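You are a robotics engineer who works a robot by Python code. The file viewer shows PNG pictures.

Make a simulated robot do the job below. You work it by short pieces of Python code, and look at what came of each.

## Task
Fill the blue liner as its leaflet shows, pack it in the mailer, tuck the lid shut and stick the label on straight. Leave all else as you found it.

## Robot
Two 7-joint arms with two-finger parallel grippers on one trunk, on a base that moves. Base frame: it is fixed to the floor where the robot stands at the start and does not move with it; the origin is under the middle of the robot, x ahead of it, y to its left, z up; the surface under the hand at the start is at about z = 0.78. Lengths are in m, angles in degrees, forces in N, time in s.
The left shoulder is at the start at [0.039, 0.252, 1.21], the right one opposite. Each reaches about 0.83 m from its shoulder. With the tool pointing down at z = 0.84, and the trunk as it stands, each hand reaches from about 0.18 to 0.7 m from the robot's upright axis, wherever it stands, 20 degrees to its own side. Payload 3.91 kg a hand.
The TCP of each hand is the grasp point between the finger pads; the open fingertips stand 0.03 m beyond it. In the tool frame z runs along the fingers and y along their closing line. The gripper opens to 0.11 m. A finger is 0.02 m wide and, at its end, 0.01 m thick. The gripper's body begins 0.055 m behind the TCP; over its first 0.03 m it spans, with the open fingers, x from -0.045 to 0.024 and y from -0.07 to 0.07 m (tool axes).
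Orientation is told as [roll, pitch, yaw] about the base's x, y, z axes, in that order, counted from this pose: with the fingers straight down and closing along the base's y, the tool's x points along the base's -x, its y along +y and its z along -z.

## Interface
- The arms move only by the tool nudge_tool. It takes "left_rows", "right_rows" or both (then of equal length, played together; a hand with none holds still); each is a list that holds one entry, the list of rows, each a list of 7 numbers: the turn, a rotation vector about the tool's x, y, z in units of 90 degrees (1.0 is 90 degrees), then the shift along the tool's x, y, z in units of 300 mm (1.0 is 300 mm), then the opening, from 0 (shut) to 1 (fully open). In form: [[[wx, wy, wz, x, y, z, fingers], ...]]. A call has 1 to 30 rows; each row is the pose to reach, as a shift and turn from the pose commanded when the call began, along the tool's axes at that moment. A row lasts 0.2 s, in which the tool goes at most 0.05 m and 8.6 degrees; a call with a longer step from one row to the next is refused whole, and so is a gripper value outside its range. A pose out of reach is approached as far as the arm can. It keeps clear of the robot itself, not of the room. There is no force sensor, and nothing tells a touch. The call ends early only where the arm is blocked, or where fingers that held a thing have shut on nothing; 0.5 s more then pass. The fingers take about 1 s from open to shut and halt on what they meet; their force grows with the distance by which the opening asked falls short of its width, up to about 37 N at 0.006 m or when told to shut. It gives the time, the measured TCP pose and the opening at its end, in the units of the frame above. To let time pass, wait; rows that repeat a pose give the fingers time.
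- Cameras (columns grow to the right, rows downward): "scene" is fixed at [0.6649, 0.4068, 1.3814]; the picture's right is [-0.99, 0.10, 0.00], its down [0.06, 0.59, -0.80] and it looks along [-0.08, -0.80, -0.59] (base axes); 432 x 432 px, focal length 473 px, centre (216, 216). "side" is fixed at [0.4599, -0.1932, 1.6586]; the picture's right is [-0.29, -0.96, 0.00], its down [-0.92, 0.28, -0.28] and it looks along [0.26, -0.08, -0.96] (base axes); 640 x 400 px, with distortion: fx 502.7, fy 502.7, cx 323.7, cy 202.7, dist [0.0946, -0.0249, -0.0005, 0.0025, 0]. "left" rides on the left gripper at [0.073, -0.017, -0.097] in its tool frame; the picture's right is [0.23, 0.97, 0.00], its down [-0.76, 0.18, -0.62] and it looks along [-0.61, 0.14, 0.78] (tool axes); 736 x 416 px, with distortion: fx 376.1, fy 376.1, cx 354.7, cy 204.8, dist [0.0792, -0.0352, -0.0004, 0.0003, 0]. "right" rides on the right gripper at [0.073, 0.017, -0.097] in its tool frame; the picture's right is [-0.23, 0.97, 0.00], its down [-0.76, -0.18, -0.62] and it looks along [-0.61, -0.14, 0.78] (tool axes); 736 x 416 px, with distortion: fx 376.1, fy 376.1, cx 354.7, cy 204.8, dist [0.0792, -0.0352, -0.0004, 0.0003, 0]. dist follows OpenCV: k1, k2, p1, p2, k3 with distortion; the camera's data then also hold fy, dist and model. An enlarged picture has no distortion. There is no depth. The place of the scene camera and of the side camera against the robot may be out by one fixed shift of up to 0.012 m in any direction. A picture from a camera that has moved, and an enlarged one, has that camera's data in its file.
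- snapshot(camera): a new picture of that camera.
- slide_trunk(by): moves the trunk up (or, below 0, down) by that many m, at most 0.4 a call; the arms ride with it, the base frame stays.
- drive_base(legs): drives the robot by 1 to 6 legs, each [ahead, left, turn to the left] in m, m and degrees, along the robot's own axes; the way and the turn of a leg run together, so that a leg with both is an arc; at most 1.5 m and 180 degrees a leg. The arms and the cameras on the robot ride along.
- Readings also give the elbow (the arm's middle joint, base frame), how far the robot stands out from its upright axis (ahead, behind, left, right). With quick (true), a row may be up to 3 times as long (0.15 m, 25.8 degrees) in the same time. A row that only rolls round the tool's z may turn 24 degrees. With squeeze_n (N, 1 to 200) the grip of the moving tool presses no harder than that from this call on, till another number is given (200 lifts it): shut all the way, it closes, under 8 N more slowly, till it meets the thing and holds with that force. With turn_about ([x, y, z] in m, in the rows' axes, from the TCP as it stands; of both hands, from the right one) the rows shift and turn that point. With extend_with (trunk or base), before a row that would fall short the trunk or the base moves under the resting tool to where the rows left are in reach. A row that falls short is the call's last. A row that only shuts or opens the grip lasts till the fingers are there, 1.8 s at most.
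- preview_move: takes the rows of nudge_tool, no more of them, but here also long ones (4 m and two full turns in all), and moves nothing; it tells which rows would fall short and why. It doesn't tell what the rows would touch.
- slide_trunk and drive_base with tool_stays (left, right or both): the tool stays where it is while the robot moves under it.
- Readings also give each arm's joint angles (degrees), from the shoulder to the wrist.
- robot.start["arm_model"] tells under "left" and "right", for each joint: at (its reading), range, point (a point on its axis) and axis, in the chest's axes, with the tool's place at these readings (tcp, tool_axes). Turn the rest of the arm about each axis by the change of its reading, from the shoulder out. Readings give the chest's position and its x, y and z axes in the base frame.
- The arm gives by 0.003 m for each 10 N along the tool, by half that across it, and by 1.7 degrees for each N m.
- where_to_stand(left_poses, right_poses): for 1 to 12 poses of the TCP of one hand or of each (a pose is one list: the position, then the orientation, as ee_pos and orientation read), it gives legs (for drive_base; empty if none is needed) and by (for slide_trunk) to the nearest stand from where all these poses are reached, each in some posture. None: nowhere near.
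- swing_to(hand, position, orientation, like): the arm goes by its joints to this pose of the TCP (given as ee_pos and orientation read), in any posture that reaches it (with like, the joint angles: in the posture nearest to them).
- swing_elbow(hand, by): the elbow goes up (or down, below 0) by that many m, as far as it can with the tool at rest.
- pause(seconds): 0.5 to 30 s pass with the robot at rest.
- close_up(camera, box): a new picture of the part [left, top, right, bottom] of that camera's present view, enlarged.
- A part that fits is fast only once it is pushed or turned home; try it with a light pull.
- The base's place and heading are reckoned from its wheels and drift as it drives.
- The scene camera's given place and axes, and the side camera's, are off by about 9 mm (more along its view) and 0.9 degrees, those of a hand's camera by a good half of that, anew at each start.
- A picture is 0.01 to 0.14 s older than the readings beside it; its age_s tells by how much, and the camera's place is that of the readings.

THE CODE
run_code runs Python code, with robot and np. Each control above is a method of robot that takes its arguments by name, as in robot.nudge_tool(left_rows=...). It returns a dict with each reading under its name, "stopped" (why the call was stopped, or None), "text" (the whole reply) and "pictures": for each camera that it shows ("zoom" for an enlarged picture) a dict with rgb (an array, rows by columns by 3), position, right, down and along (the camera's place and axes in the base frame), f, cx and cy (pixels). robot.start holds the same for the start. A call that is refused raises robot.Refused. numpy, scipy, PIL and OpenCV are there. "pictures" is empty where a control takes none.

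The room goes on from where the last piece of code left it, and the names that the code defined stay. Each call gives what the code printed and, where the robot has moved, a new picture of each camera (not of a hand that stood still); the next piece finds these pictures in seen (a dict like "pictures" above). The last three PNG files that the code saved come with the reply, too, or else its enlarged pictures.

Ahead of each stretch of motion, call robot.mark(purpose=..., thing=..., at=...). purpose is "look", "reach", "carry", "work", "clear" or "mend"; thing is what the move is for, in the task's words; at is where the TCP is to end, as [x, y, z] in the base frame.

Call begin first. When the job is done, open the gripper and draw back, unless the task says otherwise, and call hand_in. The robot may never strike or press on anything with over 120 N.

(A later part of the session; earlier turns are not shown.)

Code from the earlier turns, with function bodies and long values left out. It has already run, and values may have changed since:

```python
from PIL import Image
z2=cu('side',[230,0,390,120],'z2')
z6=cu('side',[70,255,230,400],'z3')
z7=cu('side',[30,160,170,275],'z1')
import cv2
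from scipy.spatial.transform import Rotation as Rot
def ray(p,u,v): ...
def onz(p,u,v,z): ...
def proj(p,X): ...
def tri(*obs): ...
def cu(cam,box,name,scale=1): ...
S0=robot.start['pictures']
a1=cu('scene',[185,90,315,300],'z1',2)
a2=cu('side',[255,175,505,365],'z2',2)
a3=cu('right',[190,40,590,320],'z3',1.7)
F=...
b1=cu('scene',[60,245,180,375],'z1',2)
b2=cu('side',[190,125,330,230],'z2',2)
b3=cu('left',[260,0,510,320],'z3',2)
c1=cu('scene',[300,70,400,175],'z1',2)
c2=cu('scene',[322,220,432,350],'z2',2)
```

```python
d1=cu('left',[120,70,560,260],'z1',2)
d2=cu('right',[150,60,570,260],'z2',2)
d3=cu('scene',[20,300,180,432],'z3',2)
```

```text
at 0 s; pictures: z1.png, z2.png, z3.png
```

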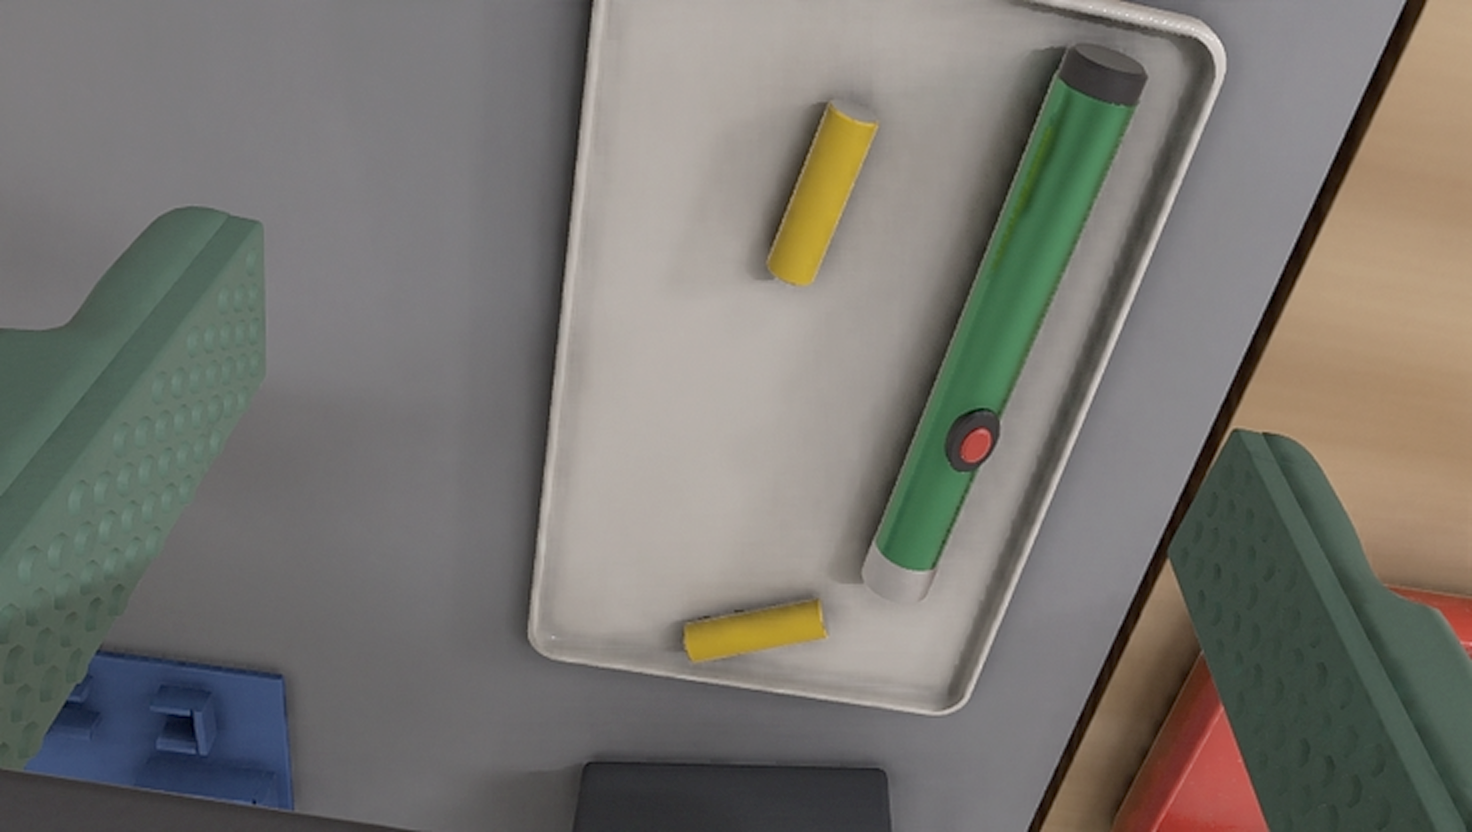

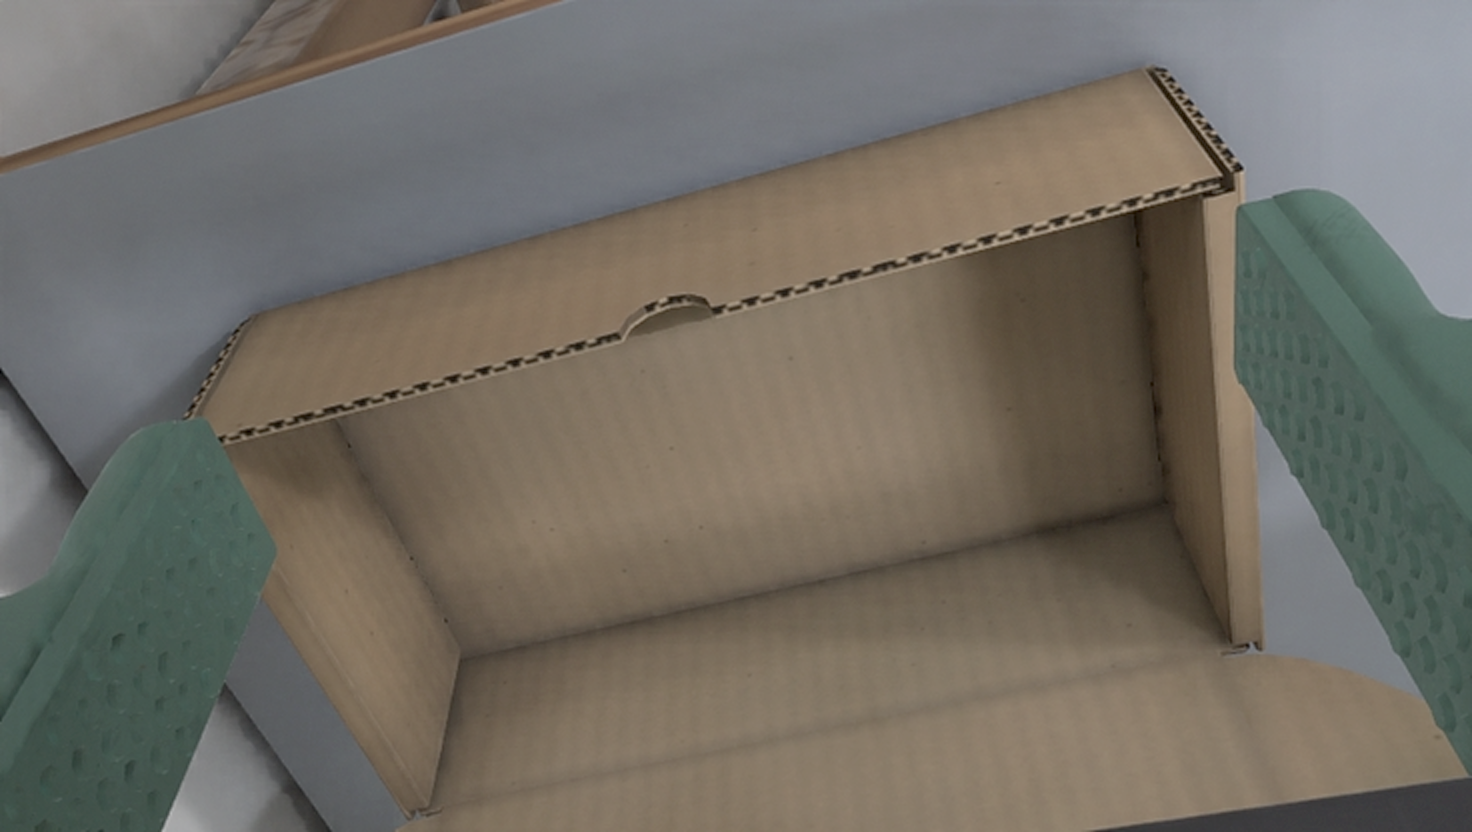

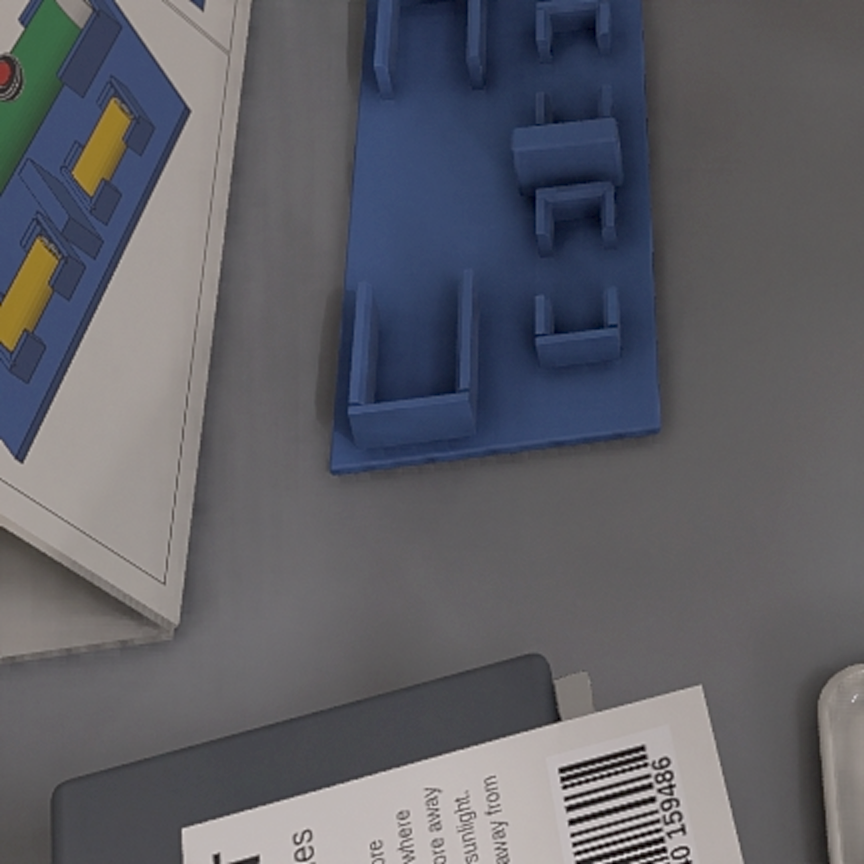

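```python
from scipy.optimize import least_squares
R0=np.diag([-1.,1,-1])
def ori2R(o): return Rot.from_euler('xyz',o,degrees=True).as_matrix()@R0
def R2ori(R): return Rot.from_matrix(R@R0).as_euler('xyz',degrees=True)
def camname(p):
    if 'cam' in p: return p['cam']
    for k in ('scene','side'):
        if np.allclose(p['position'],S0[k]['position'],atol=0.03): return k
for p in (a3,d2,S0['right']): p['cam']='right'
for p in (b3,d1,S0['left']): p['cam']='left'
CAL={k:np.zeros(6) for k in ('scene','side','left','right')}
def corr(p,cal=None):
    c=(cal or CAL)[camname(p)]
    A=np.array([p['right'],p['down'],p['along']],float).T
    U,_,Vt=np.linalg.svd(A);A=U@Vt
    q={k:v for k,v in p.items()}
    q['position']=np.array(p['position'])+A@c[:3]
    B=A@Rot.from_rotvec(c[3:]).as_matrix()
    q['right'],q['down'],q['along']=B.T
    return q
st=robot.start
def toolpt(r,h,x): return np.array(r[h+'_ee_pos'])+ori2R(r[h+'_orientation'])@np.array(x)
hw=0.009
KN=[(d1,263,223,toolpt(st,'left',[hw,-.055,.03])),(d1,266,378,toolpt(st,'left',[-hw,-.055,.03])),(d1,1236,430,toolpt(st,'left',[hw,.055,.03])),(d1,1169,556,toolpt(st,'left',[-hw,.055,.03])),
(d2,205,419,toolpt(st,'right',[hw,-.055,.03])),(d2,276,549,toolpt(st,'right',[-hw,-.055,.03])),(d2,1238,207,toolpt(st,'right',[hw,.055,.03])),(d2,1235,372,toolpt(st,'right',[-hw,.055,.03])),
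(c1,152,515,toolpt(st,'right',[-hw,-.055,.03])),(c1,237,511,toolpt(st,'right',[hw,-.055,.03])),(c2,370,286,toolpt(st,'left',[-hw,-.055,.03])),(c2,471,279,toolpt(st,'left',[hw,-.055,.03]))]
for p,u,v,X in KN: print(camname(p),u,v,proj(p,X))
F={'FLt':[(a1,650,662),(a2,440,767),(a3,913,127)],
'FRt':[(a1,494,351),(a2,1067,518)],
'BLt':[(a1,319,699),(a2,309,414),(a3,928,468)],
'BRt':[(a2,917,188),(a3,317,590)],
'FLb':[(a1,633,782),(a3,855,53)],
'Ldust':[(a1,351,558),(a2,162,413)],
'Rdust':[(a1,215,144),(a2,1109,63)],
'tabcorner':[(a1,545,377),(a2,1247,595),(S0['right'],118,101)],
'inBR':[(a2,866,234),(a3,356,474)],
'linNL':[(b1,580,707),(b2,301,736),(d1,283,678)],
'linNR':[(b1,554,139),(b2,1077,467)],
'linFL':[(b1,174,757),(b2,193,391)],
'tL1':[(b1,197,688),(b2,200,391)],
'tL2':[(b1,344,672),(b2,244,515)],
'tR1':[(b1,237,137),(b2,942,141)],
'tR2':[(b1,360,126),(b2,985,261)],
'bL1':[(b1,427,602),(b2,353,561),(d1,208,749)],
'bL2':[(b1,529,591),(b2,385,648),(d1,204,711)],
'bR1':[(b1,429,183),(b2,930,363)],
'bR2':[(b1,515,175),(b2,961,449)],
'labNR':[(d3,701,686),(z7,414,295),(b3,535,769)][:2],
'labFR':[(d3,182,828),(z7,322,89)],
'leafL':[(d3,177,626),(z7,555,22)],
'button':[(z6,209,284),(d1,978,445)],
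}
def BA(F,KN,extra=None,verbose=True):
    names=list(F);cams=list(CAL)
    x0=np.concatenate([CAL[c] for c in cams]+[tri(*[(corr(p),u,v) for p,u,v in F[n]])[0] for n in names])
    def unpack(x): return {c:x[6*i:6*i+6] for i,c in enumerate(cams)},{n:x[24+3*i:27+3*i] for i,n in enumerate(names)}
    def res(x,rep=False):
        cal,P=unpack(x);r=[];cache={}
        def cp(p):
            if id(p) not in cache: cache[id(p)]=corr(p,cal)
            return cache[id(p)]
        for c in cams:
            s=(0.008,0.01) if c in('scene','side') else (0.003,0.006)
            r+=list(cal[c][:3]/s[0])+list(cal[c][3:]/s[1])
        def one(p,u,v,X,s0):
            q=cp(p);d=np.linalg.norm(X-q['position'])
            e=(proj(q,X)-[u,v])/p['f']*d
            return e,e/np.hypot(s0,d*0.0008)
        for n in names:
            es=[]
            for p,u,v in F[n]:
                e,w=one(p,u,v,P[n],0.0005);r+=list(w);es.append(round(np.linalg.norm(e)*1000,1))
            if rep: print(n,P[n],[float(a) for a in es])
        for p,u,v,X in KN:
            e,w=one(p,u,v,X,0.0006);r+=list(w)
            if rep: print('kn',camname(p),e*1000)
        if extra: r+=list(extra(P))
        return np.array(r)
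    s=least_squares(res,x0,loss='soft_l1',f_scale=2)
    cal,P=unpack(s.x)
    if verbose:
        res(s.x,True)
        for c in cams: print(c,cal[c][:3]*1000,np.degrees(cal[c][3:]))
    CAL.update(cal);return P
def extra(P):
    r=[]
    def same(ns,s):
        m=np.mean([P[n][2] for n in ns]); r.extend([(P[n][2]-m)/s for n in ns])
    same(['FLt','FRt','BLt','BRt'],.0007);same(['linNL','linNR','linFL'],.0005);same(['tL1','tL2','tR1','tR2'],.0005);same(['bL1','bL2','bR1','bR2'],.0005);same(['Ldust','Rdust'],.0007)
    same(['FLb','tabcorner'],.001)
    r.append((P['linNL'][2]-P['FLb'][2]-.003)/.002)
    return r
P=BA(F,KN,extra)
```

```text
left 263 223 [304.9268 173.0115]
left 266 378 [304.5778 323.3958]
left 1236 430 [1278.7726  382.0856]
left 1169 556 [1211.8631  503.462 ]
right 205 419 [213.6053 408.5997]
right 276 549 [282.5857 535.3329]
right 1238 207 [1237.6644  192.582 ]
right 1235 372 [1236.3684  349.4259]
scene 152 515 [217.1771 510.0074]
scene 237 511 [296.6837 506.1903]
scene 370 286 [422.4498 277.5419]
scene 471 279 [517.0993 270.4746]
FLt [ 0.4376 -0.1961  0.8484] [0.3, 0.7, 0.4]
FRt [ 0.4537 -0.4475  0.8485] [0.2, 0.1]
BLt [ 0.5764 -0.1882  0.8481] [1.8, 1.5, 0.3]
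BRt [ 0.5897 -0.4394  0.8487] [0.4, 0.3]
FLb [ 0.4381 -0.1956  0.78  ] [0.8, 0.3]
Ldust [ 0.5744 -0.1422  0.9555] [0.3, 0.2]
Rdust [ 0.5942 -0.4857  0.955 ] [0.5, 0.2]
tabcorner [ 0.403  -0.5264  0.7797] [0.3, 0.5, 0.3]
inBR [ 0.5881 -0.4327  0.7793] [0.1, 0.0]
linNL [ 0.7164 -0.0681  0.7817] [0.5, 0.4, 0.2]
linNR [ 0.7254 -0.2625  0.7817] [0.1, 0.1]
linFL [ 0.8074 -0.064   0.7817] [0.2, 0.2]
tL1 [ 0.8002 -0.0687  0.7984] [0.4, 0.4]
tL2 [ 0.7677 -0.0706  0.7981] [0.4, 0.5]
tR1 [ 0.809  -0.2542  0.7982] [0.1, 0.1]
tR2 [ 0.7763 -0.2552  0.7982] [0.1, 0.1]
bL1 [ 0.7504 -0.0925  0.7927] [0.6, 0.5, 0.8]
bL2 [ 0.7278 -0.0932  0.793 ] [0.5, 0.9, 0.6]
bR1 [ 0.7573 -0.2358  0.793 ] [0.2, 0.2]
bR2 [ 0.7345 -0.2366  0.793 ] [0.1, 0.1]
labNR [0.6996 0.061  0.8529] [0.2, 0.3]
labFR [0.811  0.0832 0.8538] [0.0, 0.0]
leafL [ 0.8414 -0.0168  0.7837] [0.3, 0.4]
button [0.5417 0.1374 0.8113] [0.3, 0.2]
kn left [0.0369 0.7703]
kn left [ 0.0866 -0.4745]
kn left [-0.1369  0.2134]
kn left [ 0.3369 -0.9145]
kn right [0.1648 0.1501]
kn right [-0.0459 -0.2381]
kn right [-0.0425  0.3219]
kn right [ 0.0609 -0.6223]
kn scene [ 0.8444 -0.4172]
kn scene [-0.3902 -0.3496]
kn scene [ 0.2527 -0.0899]
kn scene [-0.93  -0.151]
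scene [ 3.1537 -0.7167  6.0694] [0.048  0.7412 0.0341]
side [0.7523 0.8058 5.133 ] [-0.4108 -0.0533  0.5477]
left [ 5.8843 -5.7826 -1.1095] [-0.0706 -0.393  -0.1014]
right [ 0.4161 -1.743   0.8906] [-0.0247  0.0423 -0.2947]
at 0 s; pictures: none, as the robot has not moved
```

```python
e1=cu('side',[95,265,165,340],'z1',2)
e2=cu('side',[215,170,310,215],'z2',2)
e3=cu('scene',[270,370,360,432],'z3',2)
def Z(p,u,v,z): return onz(corr(p),u,v,z)
def T(*o): return tri(*[(corr(p),u,v) for p,u,v in o])
print('post',T((b1,398,345),(b2,613,428)),T((b1,527,331),(b2,657,548)))
print('post2',T((b1,401,336),(b2,650,418)),T((b1,524,324),(b2,693,537)),T((b1,399,363),(b2,613,428)),T((b1,527,351),(b2,657,548)))
```

```text
post (array([ 0.7589, -0.1598,  0.8095]), [0.0005, 0.0005]) (array([ 0.7276, -0.1619,  0.809 ]), [0.0003, 0.0003])
post2 (array([ 0.7599, -0.1685,  0.8042]), [0.0001, 0.0001]) (array([ 0.7294, -0.1703,  0.8031]), [0.0001, 0.0001]) (array([ 0.76  , -0.1595,  0.804 ]), [0.0002, 0.0002]) (array([ 0.7289, -0.1615,  0.8027]), [0.0004, 0.0004])
at 0 s; pictures: z1.png, z2.png, z3.png
```

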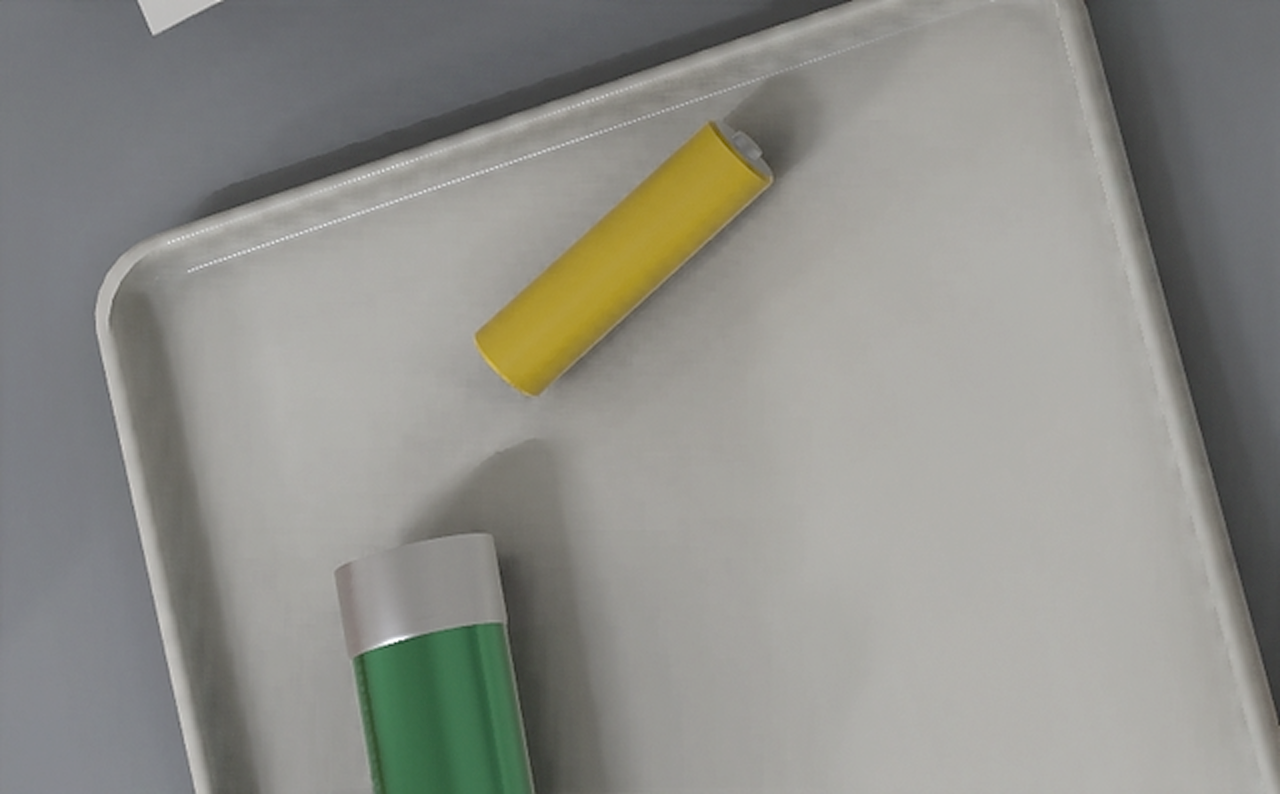

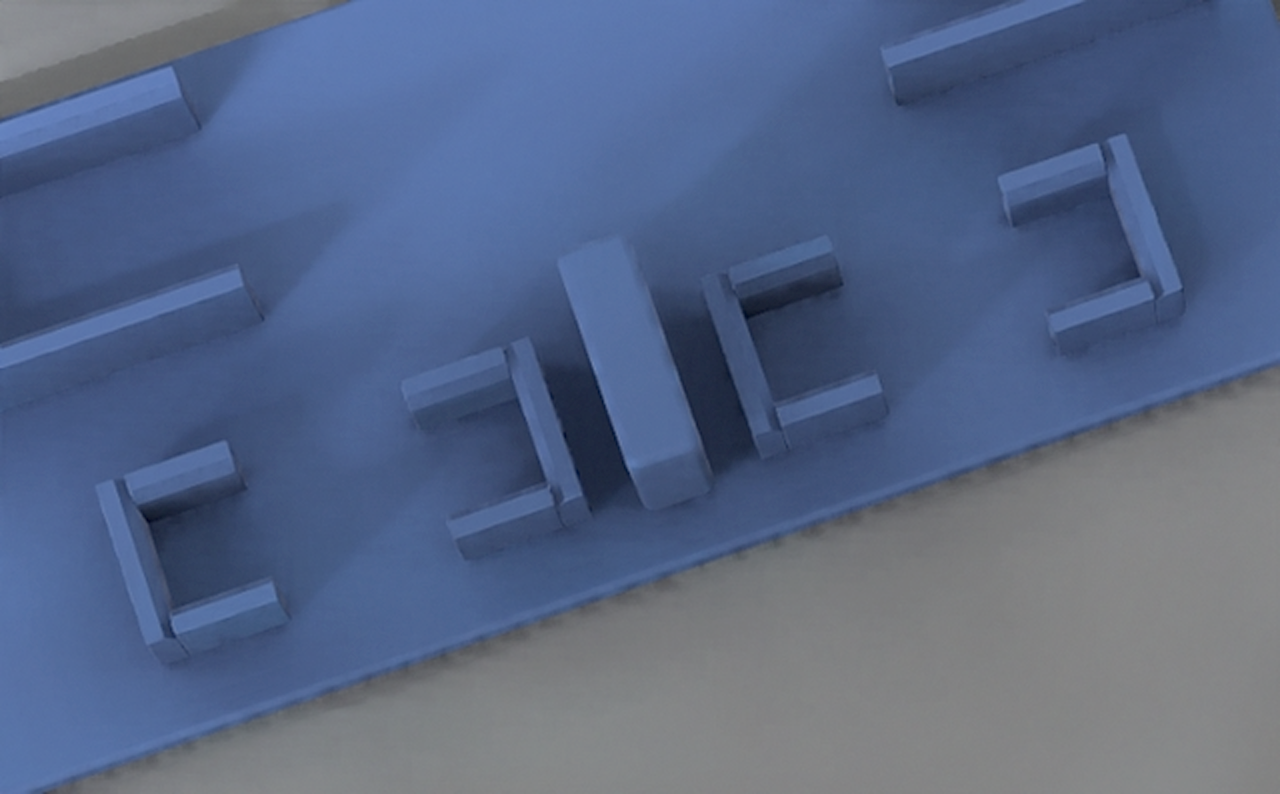

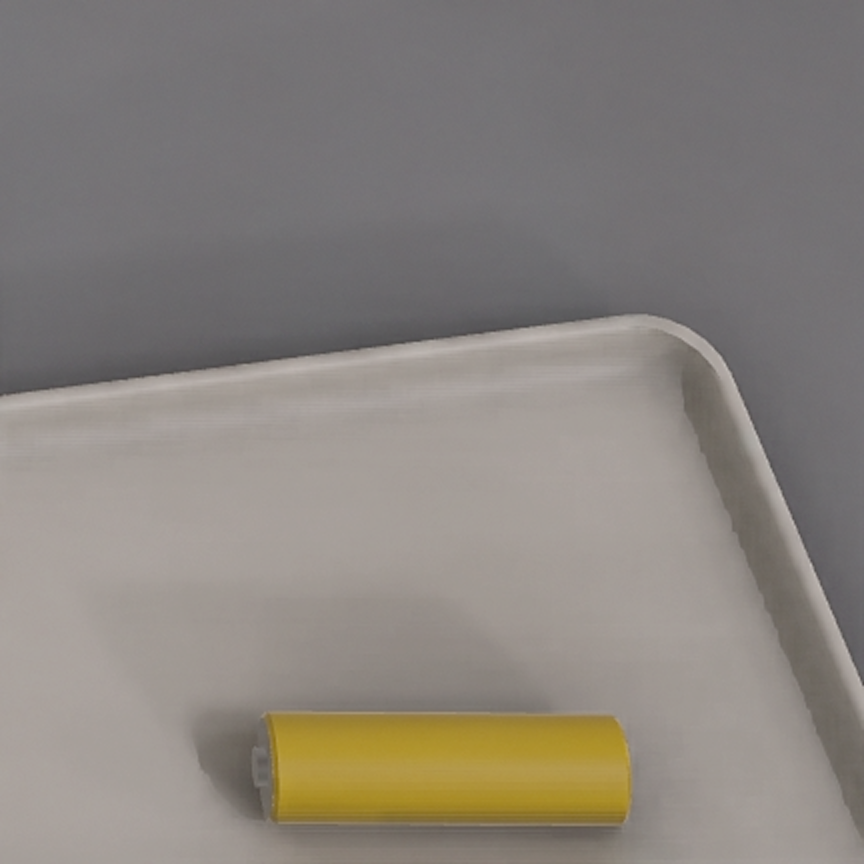

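```python
zb=0.793
pts={'L_out_far':(96,486),'L_out_near':(148,645),'L_in_far':(529,338),'L_in_near':(583,497),'R_in_far':(701,278),'R_in_near':(756,436),'R_out_far':(1127,134),'R_out_near':(1183,288),
'La_far':(228,440),'La_near':(279,600),'Lb_far':(402,381),'Lb_near':(454,540),'Ra_far':(829,235),'Ra_near':(883,392),'Rb_far':(999,176),'Rb_near':(1054,333)}
for k,(u,v) in pts.items(): print(k,Z(e2,u,v,zb))
print('bat1 ends',T((e3,272,768),(d1,791,274)),T((e3,625,770),(d1,854,112)))
print('bat1 side',Z(z6,340,304,.791),Z(z6,346,389,.791))
print('bat2',T((e1,745,150),(d1,689,644)),T((e1,506,367),(d1,824,618)))
print('bat2',Z(e1,745,150,.791),Z(e1,506,367,.791), Z(e1,475,339,.791),Z(e1,537,396,.791))
print('torch head',Z(e1,335,572,.796),Z(e1,493,535,.796),Z(d1,863,575,.796),Z(d1,928,596,.796))
print('torch tail',Z(d1,1070,50,.796),Z(d1,1147,75,.796))
print('label',[Z(z7,u,v,.853) for u,v in [(172,160),(322,89),(414,295),(261,372)]])
print('disp',T((d3,548,657),(z7,423,217)),T((d3,54,787),(z7,341,26)),T((d3,590,672),(z7,419,237)))
print('leaflet',Z(S0['side'],171,166,.783),Z(S0['side'],383,93,.783))
for poses in [dict(left_poses=[[0.51,0.14,0.82,0,0,-10],[0.79,-0.162,0.82,0,0,-87],[0.79,-0.162,0.9,0,0,-87],[0.49,-0.32,0.82,0,0,-87],[0.49,-0.32,0.92,0,0,-87]]),
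              dict(left_poses=[[0.51,0.14,0.82,0,0,170],[0.79,-0.162,0.82,0,0,93],[0.79,-0.162,0.9,0,0,93]]),
              dict(right_poses=[[0.745,-0.165,0.82,0,0,93],[0.745,-0.165,0.92,0,0,93],[0.49,-0.32,0.82,0,0,93]])]:
    print(robot.where_to_stand(**poses)['text'])
```

```text
L_out_far [ 0.7509 -0.092   0.793 ]
L_out_near [ 0.7278 -0.0932  0.793 ]
L_in_far [ 0.7537 -0.1519  0.793 ]
L_in_near [ 0.7304 -0.1529  0.793 ]
R_in_far [ 0.755  -0.1759  0.793 ]
R_in_near [ 0.7317 -0.177   0.793 ]
R_out_far [ 0.7575 -0.2358  0.793 ]
R_out_near [ 0.7346 -0.2367  0.793 ]
La_far [ 0.7519 -0.1102  0.793 ]
La_near [ 0.7287 -0.1111  0.793 ]
Lb_far [ 0.7529 -0.1342  0.793 ]
Lb_near [ 0.7297 -0.1352  0.793 ]
Ra_far [ 0.7557 -0.1938  0.793 ]
Ra_near [ 0.7325 -0.1947  0.793 ]
Rb_far [ 0.7569 -0.2177  0.793 ]
Rb_near [ 0.7337 -0.2186  0.793 ]
bat1 ends (array([0.5107, 0.0753, 0.7913]), [0.0009, 0.0009]) (array([0.4626, 0.0807, 0.791 ]), [0.0011, 0.0011])
bat1 side [0.5096 0.0739 0.791 ] [0.4624 0.0805 0.791 ]
bat2 (array([0.6552, 0.0726, 0.7926]), [0.0001, 0.0001]) (array([0.6327, 0.1154, 0.7927]), [0.0004, 0.0004])
bat2 [0.6556 0.0733 0.791 ] [0.6331 0.1164 0.791 ] [0.6389 0.1203 0.791 ] [0.6272 0.1126 0.791 ]
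torch head [0.6089 0.1462 0.796 ] [0.6072 0.1215 0.796 ] [0.6084 0.122  0.796 ] [0.6121 0.1453 0.796 ]
torch tail [0.4348 0.1269 0.796 ] [0.4361 0.1477 0.796 ]
label [array([0.7975, 0.1581, 0.853 ]), array([0.8113, 0.0835, 0.853 ]), array([0.6993, 0.061 , 0.853 ]), array([0.6848, 0.1353, 0.853 ])]
disp (array([0.7347, 0.0497, 0.853 ]), [0.0001, 0.0001]) (array([0.8409, 0.0692, 0.8518]), [0.0, 0.0]) (array([0.7256, 0.0537, 0.852 ]), [0.0005, 0.0005])
leaflet [ 0.8427 -0.0176  0.783 ] [ 0.867  -0.4348  0.783 ]
legs: [[0.225, -0.225, 0.0], [0.0, 0.0, -15.0]]
by: 0.0
legs: [[0.225, -0.225, 0.0], [0.0, 0.0, -15.0]]
by: 0.0
legs: [[0.075, 0.0, 0.0], [0.0, 0.0, 30.0]]
by: -0.1
at 0 s; pictures: scene, side
```

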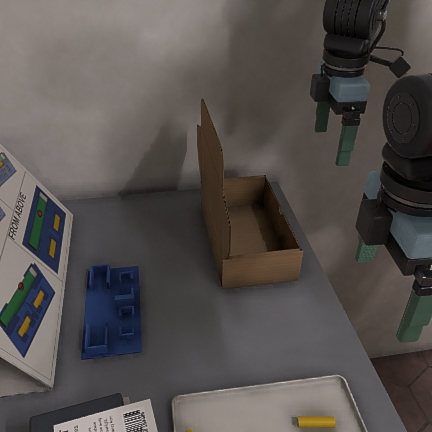

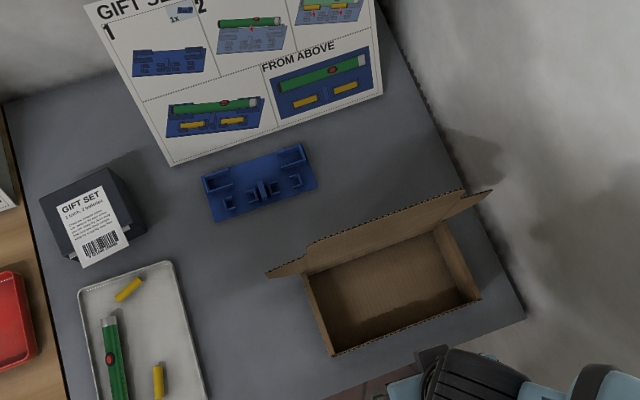

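```python
print('wall/floor',Z(S0['scene'],372,358,0),Z(S0['scene'],431,350,0))
print('table front',Z(S0['scene'],405,431,.78),Z(S0['scene'],277,180,.78),Z(S0['right'],440,2,.78))
print('table right',Z(S0['side'],527,317,.78),Z(S0['side'],380,12,.78))
print('table left',Z(S0['side'],70,399,.78),Z(S0['side'],3,104,.78))
f1=cu('scene',[340,320,432,432],'z1',1.5)
f2=cu('right',[0,0,460,200],'z2',1.5)
f3=cu('scene',[0,130,130,410],'z3',2)
print(robot.start['text'])
```

```text
wall/floor [-0.0104 -0.5667  0.    ] [-0.233  -0.5766  0.    ]
table front [0.37   0.0978 0.78  ] [ 0.4025 -0.5337  0.78  ] [ 0.3849 -0.2263  0.78  ]
table right [ 0.4057 -0.5274  0.78  ] [ 1.0367 -0.4861  0.78  ]
table left [0.5051 0.2173 0.78  ] [1.0518 0.248  0.78  ]
t: 0.0
left_ee_pos: [0.4295, 0.0517, 1.0239]
left_orientation: [0.0, 0.1, 0.1]
left_grip_width: 0.11
left_joint angles: [124.4, 20.2, -108.4, 104.8, -77.9, 74.3, -99.4]
left_elbow: [0.3501, 0.3388, 1.2904]
right_ee_pos: [0.38, -0.2948, 1.0247]
right_orientation: [0.0, 0.0, 0.0]
right_grip_width: 0.1101
right_joint angles: [-16.5, 138.3, 19.5, 126.2, -67.7, 49.7, -128.9]
right_elbow: [0.2092, -0.4675, 1.4062]
trunk travel left (down, up): [-0.466, 0.049]
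robot x, y, heading: [0.002, -0.0034, 0.1]
stands out: [0.474, 0.28, 0.406, 0.545]
chest position: [0.0201, 0.0007, 1.2169]
chest axes: [[0.9512, 0.0, -0.3085], [0.0, 1.0, 0.0], [0.3085, 0.0, 0.9512]]
at 0 s; pictures: z1.png, z2.png, z3.png
```

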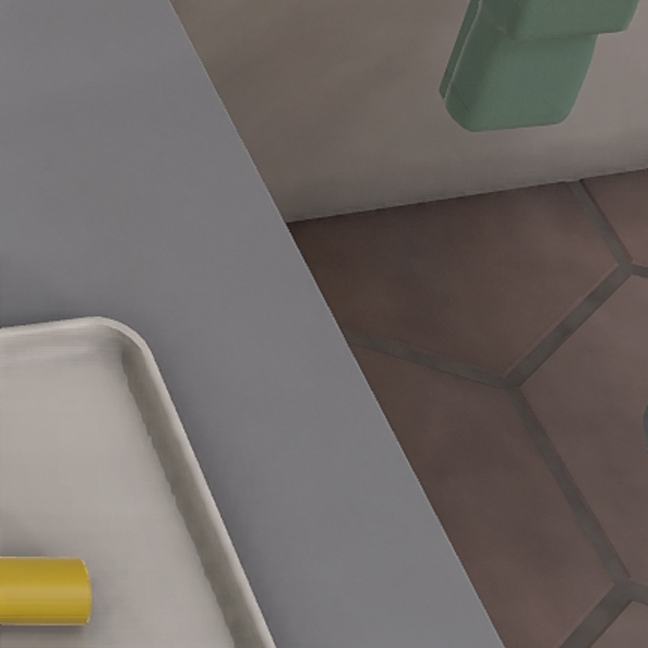

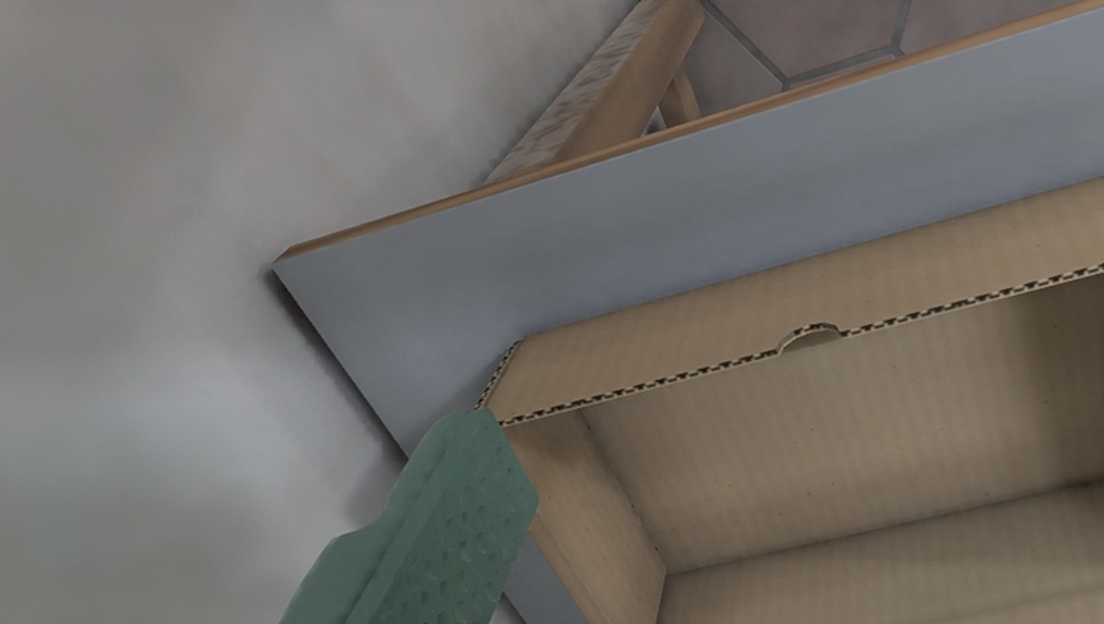

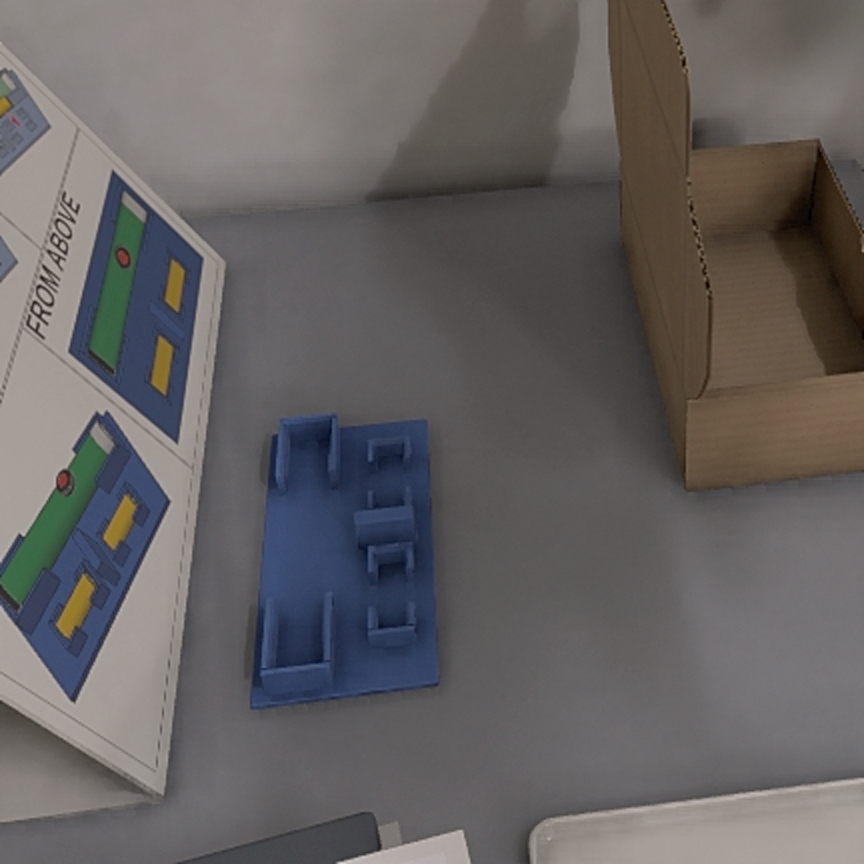

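```python
AM=robot.start['arm_model']
STATE={k:v for k,v in robot.start.items() if k not in('pictures','arm_model')}
def chestT(r): 
    A=np.array(r['chest axes']).T;U,_,Vt=np.linalg.svd(A)
    return np.array(r['chest position']),U@Vt
def fk(h,q,ch):
    m=AM[h];R=np.eye(3);t=np.zeros(3);pts=[];axs=[]
    for i in range(7):
        a=np.array(m['axis'][i]);a=a/np.linalg.norm(a);p=np.array(m['point'][i])
        pts.append(R@p+t);axs.append(R@a)
        Ri=Rot.from_rotvec(a*np.radians(q[i]-m['at'][i])).as_matrix()
        t=t+R@(p-Ri@p);R=R@Ri
    cp,cR=ch
    TA=np.array(m['tool_axes']).T;U,_,Vt=np.linalg.svd(TA)
    return cp+cR@(R@np.array(m['tcp'])+t),cR@R@U@Vt,np.array(pts)@cR.T+cp,np.array(axs)@cR.T
for h in('left','right'):
    p,R,pts,ax=fk(h,STATE[h+'_joint angles'],chestT(STATE));print(p,R2ori(R),pts[[1,3,5]])
def row(p0,Ra,p,R,g):
    return [float(x) for x in list(Rot.from_matrix(Ra.T@R).as_rotvec()/(np.pi/2))+list(Ra.T@(np.array(p)-p0)/0.3)+[g]]
p0=np.array(STATE['right_ee_pos']);Ra=ori2R(STATE['right_orientation'])
r=robot.preview_move(right_rows=[[row(p0,Ra,[0.5,-0.1,1.0],ori2R([0,0,-40]),1),row(p0,Ra,[0.79,-0.162,0.82],ori2R([0,0,-87]),1)]])
print(r['text'],r.keys())
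for poses in [[[0.79,-0.162,0.82,0,0,-87]],[[0.79,-0.162,0.82,0,0,93]],[[0.79,-0.162,0.82,0,0,-87],[0.52,0.135,0.82,0,0,0]],[[0.79,-0.162,0.82,0,0,93],[0.52,0.135,0.82,0,0,180]],[[0.66,-0.25,0.82,0,0,0]],[[0.70,-0.25,0.82,0,0,0]],[[0.75,-0.25,0.82,0,0,0]],[[0.8,-0.25,0.82,0,0,0]]]:
    print(poses,robot.where_to_stand(right_poses=poses)['text'])
print(f1['f'],f1['cx'],f1['cy'],[Z(f1,646,425,z) for z in(0,.1,.2)])
print([Z(f2,700,10,z) for z in(0,.1,.2)],[Z(f2,555,160,z) for z in(.5,.6,.7)])
```

```text
[0.4295 0.0525 1.0257] [ 0.024  -0.0719  0.1538] [[0.0391 0.2527 1.2107]
 [0.3508 0.3409 1.2928]
 [0.4292 0.0524 1.2157]]
[ 0.3803 -0.2943  1.0253] [ 0.0155 -0.0345  0.0359] [[ 0.0391 -0.2513  1.2107]
 [ 0.2068 -0.4652  1.4051]
 [ 0.3802 -0.2944  1.2152]]
right hand would fall short: row 1, 2 (row 1: joint 1, 2 at its end (1 is at the shoulder); short by 0.044 m and 8.0 degrees; no clear posture reaches the last pose from here; it does with the base 0.1 m ahead and 0.0 to the left and the trunk moved by -0.3; with extend_with the robot looks for a place from which the rows are in reach) dict_keys(['stopped', 'text', 'right hand would fall short', 'pictures'])
[[0.79, -0.162, 0.82, 0, 0, -87]] legs: [[0.15, -0.075, 0.0], [0.0, 0.0, 15.0]]
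by: -0.2
[[0.79, -0.162, 0.82, 0, 0, 93]] legs: [[0.15, -0.075, 0.0], [0.0, 0.0, 15.0]]
by: -0.2
[[0.79, -0.162, 0.82, 0, 0, -87], [0.52, 0.135, 0.82, 0, 0, 0]] legs: [[0.075, 0.0, 0.0], [0.0, 0.0, 30.0]]
by: -0.2
[[0.79, -0.162, 0.82, 0, 0, 93], [0.52, 0.135, 0.82, 0, 0, 180]] legs: [[0.075, 0.0, 0.0], [0.0, 0.0, 30.0]]
by: -0.2
[[0.66, -0.25, 0.82, 0, 0, 0]] legs: [[0.075, 0.0, 0.0]]
by: -0.2
[[0.7, -0.25, 0.82, 0, 0, 0]] legs: [[0.15, -0.075, 0.0]]
by: -0.1
[[0.75, -0.25, 0.82, 0, 0, 0]] legs: [[0.15, -0.075, 0.0]]
by: -0.2
[[0.8, -0.25, 0.82, 0, 0, 0]] legs: [[0.225, -0.15, 0.0]]
by: -0.2
2737.05 -601.6500000000001 -601.6500000000001 [array([-0.1521, -0.4115,  0.    ]), array([-0.0931, -0.3525,  0.1   ]), array([-0.0341, -0.2935,  0.2   ])]
Traceback (most recent call last):
  File "code12", line 26, in <module>
    print([Z(f2,700,10,z) for z in(0,.1,.2)],[Z(f2,555,160,z) for z in(.5,.6,.7)])
           ~^^^^^^^^^^^^^
  File "code9", line 4, in Z
    def Z(p,u,v,z): return onz(corr(p),u,v,z)
                               ~~~~^^^
  File "code8", line 13, in corr
    c=(cal or CAL)[camname(p)]
      ~~~~~~~~~~~~^^^^^^^^^^^^
KeyError: None
at 0 s; pictures: scene, side
```

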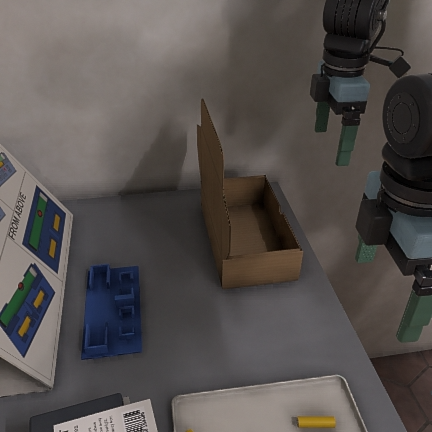

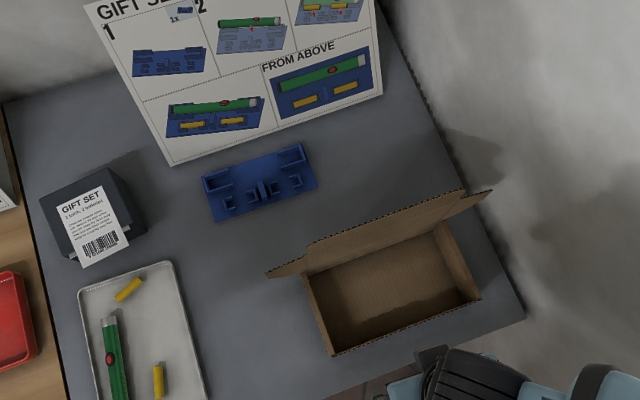

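```python
def cu(cam,box,name,scale=1,gamma=0.7):
    r=robot.close_up(camera=cam,box=box)
    p=dict(r['pictures']['zoom']);p['cam']=cam
    if scale!=1:
        p['rgb']=cv2.resize(p['rgb'],None,fx=scale,fy=scale,interpolation=cv2.INTER_CUBIC)
        p['f']*=scale; p['cx']=p['cx']*scale; p['cy']=p['cy']*scale
    if name: Image.fromarray((255*(p['rgb']/255.)**gamma).astype(np.uint8)).save(name+'.png')
    return p
f2['cam']='right'
print('leg',[Z(f2,700,10,z) for z in(0,.1,.2)],[Z(f2,555,160,z) for z in(.5,.6,.7)])
print('copper',Z(S0['left'],700,205,.78),'red',Z(S0['left'],595,235,.81),'blue',Z(S0['left'],715,290,.78))
print('leaflet',T((f3,122,257),(z2,394,229)),T((f3,112,170),(z2,515,150)),T((f3,225,262),(z2,565,310)))
def chest_at(x,y,hd,dz=0):
    Rz=Rot.from_euler('z',hd,degrees=True).as_matrix();cp,cR=chestT(robot.start)
    return np.array([x,y,dz])+Rz@cp,Rz@cR
def ik(h,p,R,q0,ch,it=60):
    q=np.array(q0,float);rg=np.array(AM[h]['range'])
    for i in range(it):
        pp,RR,pts,ax=fk(h,q,ch)
        e=np.r_[np.array(p)-pp,0.3*Rot.from_matrix(R@RR.T).as_rotvec()]
        if np.linalg.norm(e)<2e-4: break
        J=np.r_[np.cross(ax,pp-pts).T,0.3*ax.T]
        dq=np.degrees(J.T@np.linalg.solve(J@J.T+1e-4*np.eye(6),e))
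        dq*=min(1,15/np.abs(dq).max())
        q=np.clip(q+dq,rg[:,0]+1,rg[:,1]-1)
    return q,np.linalg.norm(e),pts
def iks(h,p,R,ch,n=40,seed=0):
    rg=np.array(AM[h]['range']);rs=np.random.RandomState(seed);out=[]
    for i in range(n):
        q,e,pts=ik(h,p,R,rs.uniform(rg[:,0],rg[:,1]),ch)
        if e<5e-4: out.append((min((q-rg[:,0]).min(),(rg[:,1]-q).min()),q,pts[3]))
    out.sort(key=lambda a:-a[0]);return out
ch=chest_at(0.1,0.07,28)
for nm,p,o in [('torch',[0.52,0.135,0.815],[0,0,-1]),('slot',[0.788,-0.162,0.815],[0,0,-87]),('box',[0.49,-0.32,0.82],[0,0,-87]),('torch2',[0.52,0.135,0.815],[0,0,179]),('slot2',[0.788,-0.162,0.815],[0,0,93]),('box2',[0.49,-0.32,0.82],[0,0,93])]:
    print(nm)
    for m,q,e in iks('right',p,ori2R(o),ch,30)[:7]: print('  ',round(m),q.round(),e.round(2))
```

```text
leg [array([ 0.4669, -0.4763,  0.    ]), array([ 0.4526, -0.4585,  0.1   ]), array([ 0.4383, -0.4407,  0.2   ])] [array([ 0.4577, -0.5076,  0.5   ]), array([ 0.4333, -0.4704,  0.6   ]), array([ 0.4089, -0.4333,  0.7   ])]
copper [0.5284 0.4681 0.78  ] red [0.5735 0.3564 0.81  ] blue [0.6468 0.5965 0.78  ]
leaflet (array([ 0.9019, -0.3433,  0.8576]), [0.0004, 0.0004]) (array([ 0.9169, -0.4137,  0.8759]), [0.0004, 0.0004]) (array([ 0.8645, -0.4336,  0.7851]), [0.0005, 0.0005])
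torch
   37 [  92.   34. -108.  107.   69.  -69.  108.] [ 0.57 -0.14  1.12]
   25 [ 66.  34. -74. 107.  55. -90.  96.] [ 0.52 -0.17  1.02]
   24 [  65.   34.  -73.  107. -126.   91.  -84.] [ 0.52 -0.17  1.02]
   23 [ 105.   29. -124.  107. -104.   57.  -68.] [ 0.58 -0.11  1.18]
   6 [  42.   21.  -42.  107.   33. -109.   77.] [ 0.43 -0.15  0.93]
   4 [  40.   19.  -39.  107. -150.  111. -106.] [ 0.42 -0.14  0.92]
   1 [  25.  -22.   -2.  107.  -24. -113.   24.] [0.25 0.01 0.91]
slot
   42 [ 71.  58. -68.  64.  77. -73. 119.] [ 0.52 -0.29  1.1 ]
   28 [ 100.   57. -119.   64.  -77.   56.  -61.] [ 0.55 -0.27  1.17]
   24 [ 98.   1. 115.  64. -92. -63.  48.] [ 0.56 -0.01  1.14]
   24 [ 102.   57. -123.   64.  -75.   55.  -61.] [ 0.55 -0.27  1.17]
   23 [ 103.    4.  124.   64. -101.  -58.   49.] [ 0.56 -0.02  1.17]
   21 [  80.   -2.   84.   64.  117.   83. -128.] [ 0.52 -0.01  1.06]
   21 [  49.   41.  -12.   64. -139.   94.  -73.] [ 0.49 -0.25  1.01]
box
   22 [ -40.   44.   40.  122. -123.   81.  -66.] [ 0.21 -0.43  1.07]
   22 [ -25.  124.  -42.  122.   -4.   -8. -126.] [ 0.5  -0.33  1.32]
   22 [  81.  109. -114.  122. -113.   44.  -44.] [ 0.33 -0.46  1.24]
   18 [ 72.  -5. 107. 122. -50. -94.  -7.] [ 0.49 -0.01  1.01]
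   16 [ 66.  -6. 103. 122. -46. -99.  -3.] [ 0.47 -0.01  0.98]
   14 [111.  19. 133. 122. 114.  53. 147.] [ 0.59 -0.1   1.21]
   9 [ -16.   22.   46.  122. -140.  106.  -87.] [ 0.19 -0.33  0.95]
torch2
   37 [  82.   35.  -94.  107. -116.   78.  104.] [ 0.56 -0.16  1.08]
   29 [ 71.  35. -81. 107.  58. -86. -81.] [ 0.54 -0.17  1.04]
   6 [  42.   21.  -42.  107.   33. -109. -103.] [ 0.43 -0.15  0.93]
   5 [ 118.   18. -142.  107.  -95.   40.  116.] [ 0.58 -0.06  1.24]
   1 [  36.   13.  -33.  107.   23. -114. -113.] [ 0.39 -0.13  0.91]
   1 [  36.   13.  -32.  107.   22. -114. -113.] [ 0.39 -0.13  0.91]
   1 [  36.   12.  -32.  107. -159.  114.   66.] [ 0.39 -0.13  0.91]
slot2
   31 [ 56.  51. -36.  64.  60. -84. -65.] [ 0.51 -0.28  1.05]
   30 [  55.   51.  -35.   64. -121.   85.  114.] [ 0.51 -0.28  1.05]
   25 [ 100.    2.  119.   64.  -96.  -61. -132.] [ 0.56 -0.02  1.15]
   24 [ 50.  44. -19.  64.  47. -91. -70.] [ 0.5  -0.26  1.02]
   22 [  78.   -1.   80.   64.  -59.  -85. -126.] [ 0.52 -0.02  1.05]
   21 [ 81.  -2.  85.  64. 116.  82.  52.] [ 0.53 -0.01  1.06]
   19 [ 65.   4.  56.  64. 144.  96.  64.] [ 0.5  -0.06  1.  ]
box2
   22 [  39.  107.  -82.  122. -113.   31.  145.] [ 0.39 -0.43  1.28]
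   22 [-19. 120. -45. 122.  27.  -9.  19.] [ 0.49 -0.35  1.32]
   22 [-32.  37.  41. 122.  52. -90. -72.] [ 0.19 -0.41  1.03]
   22 [-12. 117. -48. 122.  45. -12.  -1.] [ 0.47 -0.36  1.31]
   22 [-33.  37.  41. 122.  53. -89. -71.] [ 0.2  -0.41  1.03]
   21 [-28.  33.  41. 122.  50. -94. -75.] [ 0.19 -0.39  1.01]
   18 [ 68.  -5. 105. 122. 133.  97.  -4.] [ 0.47 -0.01  0.99]
at 0 s; pictures: none, as the robot has not moved
```

```python
def best_margin(h,p,R,q,ch,n=60):
    rg=np.array(AM[h]['range'])
    for i in range(n):
        q,e,pts=ik(h,p,R,q,ch,8)
        pp,RR,pts,ax=fk(h,q,ch)
        J=np.r_[np.cross(ax,pp-pts).T,0.3*ax.T];nv=np.linalg.svd(J)[2][-1]
        g=1/(q-rg[:,0]+3)**2-1/(rg[:,1]-q+3)**2
        q=q+nv*np.clip(nv@g*3000,-2,2)
    q,e,pts=ik(h,p,R,q,ch)
    return q,e,pts,min((q-rg[:,0]).min(),(rg[:,1]-q).min())
seq=[('abv',[0.52,0.135,0.92],[0,0,-1]),('torch',[0.52,0.135,0.815],[0,0,-1]),('mid',[0.68,0.0,0.92],[0,0,-45]),('slot',[0.788,-0.162,0.815],[0,0,-87]),('bat2',[0.645,0.095,0.815],[0,0,-62]),('slotb',[0.745,-0.206,0.815],[0,0,-87]),('bat1',[0.486,0.077,0.815],[0,0,-8]),('mid2',[0.5,-0.05,0.92],[0,0,-87]),('boxabv',[0.49,-0.32,0.92],[0,0,-87]),('box',[0.49,-0.32,0.82],[0,0,-87])]
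for stand,q0 in [((0.07,0.08,48),STATE['right_joint angles']),((0.07,0.07,33),[105,29,-124,107,-104,57,-68]),((0.07,0.07,40),[105,29,-124,107,-104,57,-68])]:
    ch=chest_at(*stand);q=np.array(q0);print(stand)
    for nm,p,o in seq:
        q,e,pts,m=best_margin('right',p,ori2R(o),q,ch)
        print('  ',nm,round(e,4),round(m),q.round(),pts[3].round(2))
ch=chest_at(0.07,0.07,35)
qa=np.array(STATE['right_joint angles']);qb,_,_=ik('right',[0.52,0.135,0.92],ori2R([0,0,-1]),[105,29,-124,107,-104,57,-68],ch)
print(qb)
for s in np.linspace(0,1,9):
    p,R,pts,ax=fk('right',qa+(qb-qa)*s,ch);print(p.round(3),R2ori(R).round(),pts[3].round(3))
```

```text
(0.07, 0.08, 48)
   abv 0.0002 13 [-40. 125.  30. 131. -98.  54. -62.] [ 0.6 -0.1  1.3]
   torch 0.0002 9 [ -57.  135.   26.  121. -112.   39.  -51.] [ 0.61 -0.03  1.25]
   mid 0.0002 33 [  1.  98.  -7. 111. -91.  64. -65.] [ 0.56 -0.25  1.24]
   slot 0.0 58 [ 19.  86. -35.  71. -83.  57. -64.] [ 0.55 -0.26  1.17]
   bat2 0.0 41 [  54.   69.  -59.  103. -113.   74.  -37.] [ 0.57 -0.19  1.1 ]
   slotb 0.0 51 [ 30.  96. -62.  81. -70.  43. -67.] [ 0.54 -0.27  1.22]
   bat1 0.0002 13 [  46.   71.  -66.  131. -128.   76.  -63.] [ 0.56 -0.21  1.1 ]
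   mid2 0.0394 1 [  40.  111.  -63.  143. -113.   53.    5.] [ 0.5  -0.29  1.31]
   boxabv 0.0001 17 [  -4.  130.  -92.  125. -101.  -25.  -35.] [ 0.53 -0.19  1.39]
   box 0.0 28 [  3. 113. -90. 116. -76. -16. -59.] [ 0.54 -0.25  1.31]
(0.07, 0.07, 33)
   abv 0.0001 28 [ 101.   45.  -99.  116. -101.   79.  -74.] [ 0.57 -0.16  1.17]
   torch 0.0001 37 [  85.   42.  -98.  107. -114.   73.  -77.] [ 0.55 -0.16  1.1 ]
   mid 0.0 34 [ 92.  64. -86.  98. -98.  81. -68.] [ 0.54 -0.27  1.16]
   slot 0.0 47 [ 77.  63. -80.  59. -93.  68. -65.] [ 0.52 -0.27  1.12]
   bat2 0.0 43 [  84.   47.  -90.   88. -107.   72.  -41.] [ 0.55 -0.18  1.11]
   slotb 0.0001 50 [ 69.  73. -75.  72. -94.  65. -62.] [ 0.49 -0.32  1.14]
   bat1 0.0001 25 [  77.   52.  -93.  119. -121.   76.  -67.] [ 0.54 -0.21  1.09]
   mid2 0.0 6 [  69.   81.  -72.  138. -109.   81.   -2.] [ 0.48 -0.35  1.17]
   boxabv 0.0001 16 [ 47. 126. -82. 128. -89.  35. -56.] [ 0.33 -0.4   1.36]
   box 0.0001 25 [  31.  110.  -80.  119. -108.   23.  -37.] [ 0.4 -0.4  1.3]
(0.07, 0.07, 40)
   abv 0.0001 22 [  98.   56.  -97.  122. -103.   80.  -71.] [ 0.59 -0.16  1.17]
   torch 0.0001 31 [  81.   52.  -95.  113. -116.   74.  -73.] [ 0.57 -0.15  1.1 ]
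   mid 0.0 35 [ 82.  75. -77. 104. -99.  80. -66.] [ 0.54 -0.27  1.17]
   slot 0.0 50 [ 65.  74. -72.  66. -91.  65. -63.] [ 0.53 -0.28  1.14]
   bat2 0.0 42 [  76.   57.  -83.   95. -109.   73.  -38.] [ 0.57 -0.19  1.11]
   slotb 0.0 57 [ 55.  84. -69.  78. -88.  58. -61.] [ 0.51 -0.32  1.17]
   bat1 0.0001 19 [  68.   60.  -85.  125. -124.   77.  -65.] [ 0.55 -0.21  1.09]
   mid2 0.0 1 [  52.   93.  -60.  143. -110.   73.    1.] [ 0.49 -0.34  1.21]
   boxabv 0.0 15 [ 31. 132. -88. 128. -75.  15. -67.] [ 0.4  -0.33  1.4 ]
   box 0.0 25 [  34.  114.  -94.  119. -116.   13.  -28.] [ 0.44 -0.36  1.31]
[ 118.9457   43.1956 -122.2698  117.6734  -94.4074   64.4677  -70.7993]
[0.55  0.047 1.025] [ 0. -0. 35.] [ 0.506 -0.192  1.405]
[ 0.599 -0.032  1.041] [ 3. -4. 13.] [ 0.472 -0.282  1.391]
[ 0.609 -0.081  1.022] [10. -2. -5.] [ 0.447 -0.347  1.341]
[ 0.597 -0.081  0.982] [ 16.   6. -15.] [ 0.441 -0.378  1.272]
[ 0.574 -0.037  0.944] [ 19.  15. -18.] [ 0.459 -0.371  1.205]
[0.544 0.03  0.921] [ 19.  20. -15.] [ 0.494 -0.332  1.16 ]
[0.514 0.091 0.912] [16. 20. -9.] [ 0.535 -0.271  1.151]
[0.5   0.127 0.912] [ 9. 13. -4.] [ 0.567 -0.202  1.181]
[0.52  0.135 0.92 ] [ 0.  0. -1.] [ 0.578 -0.137  1.244]
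at 0 s; pictures: none, as the robot has not moved
```

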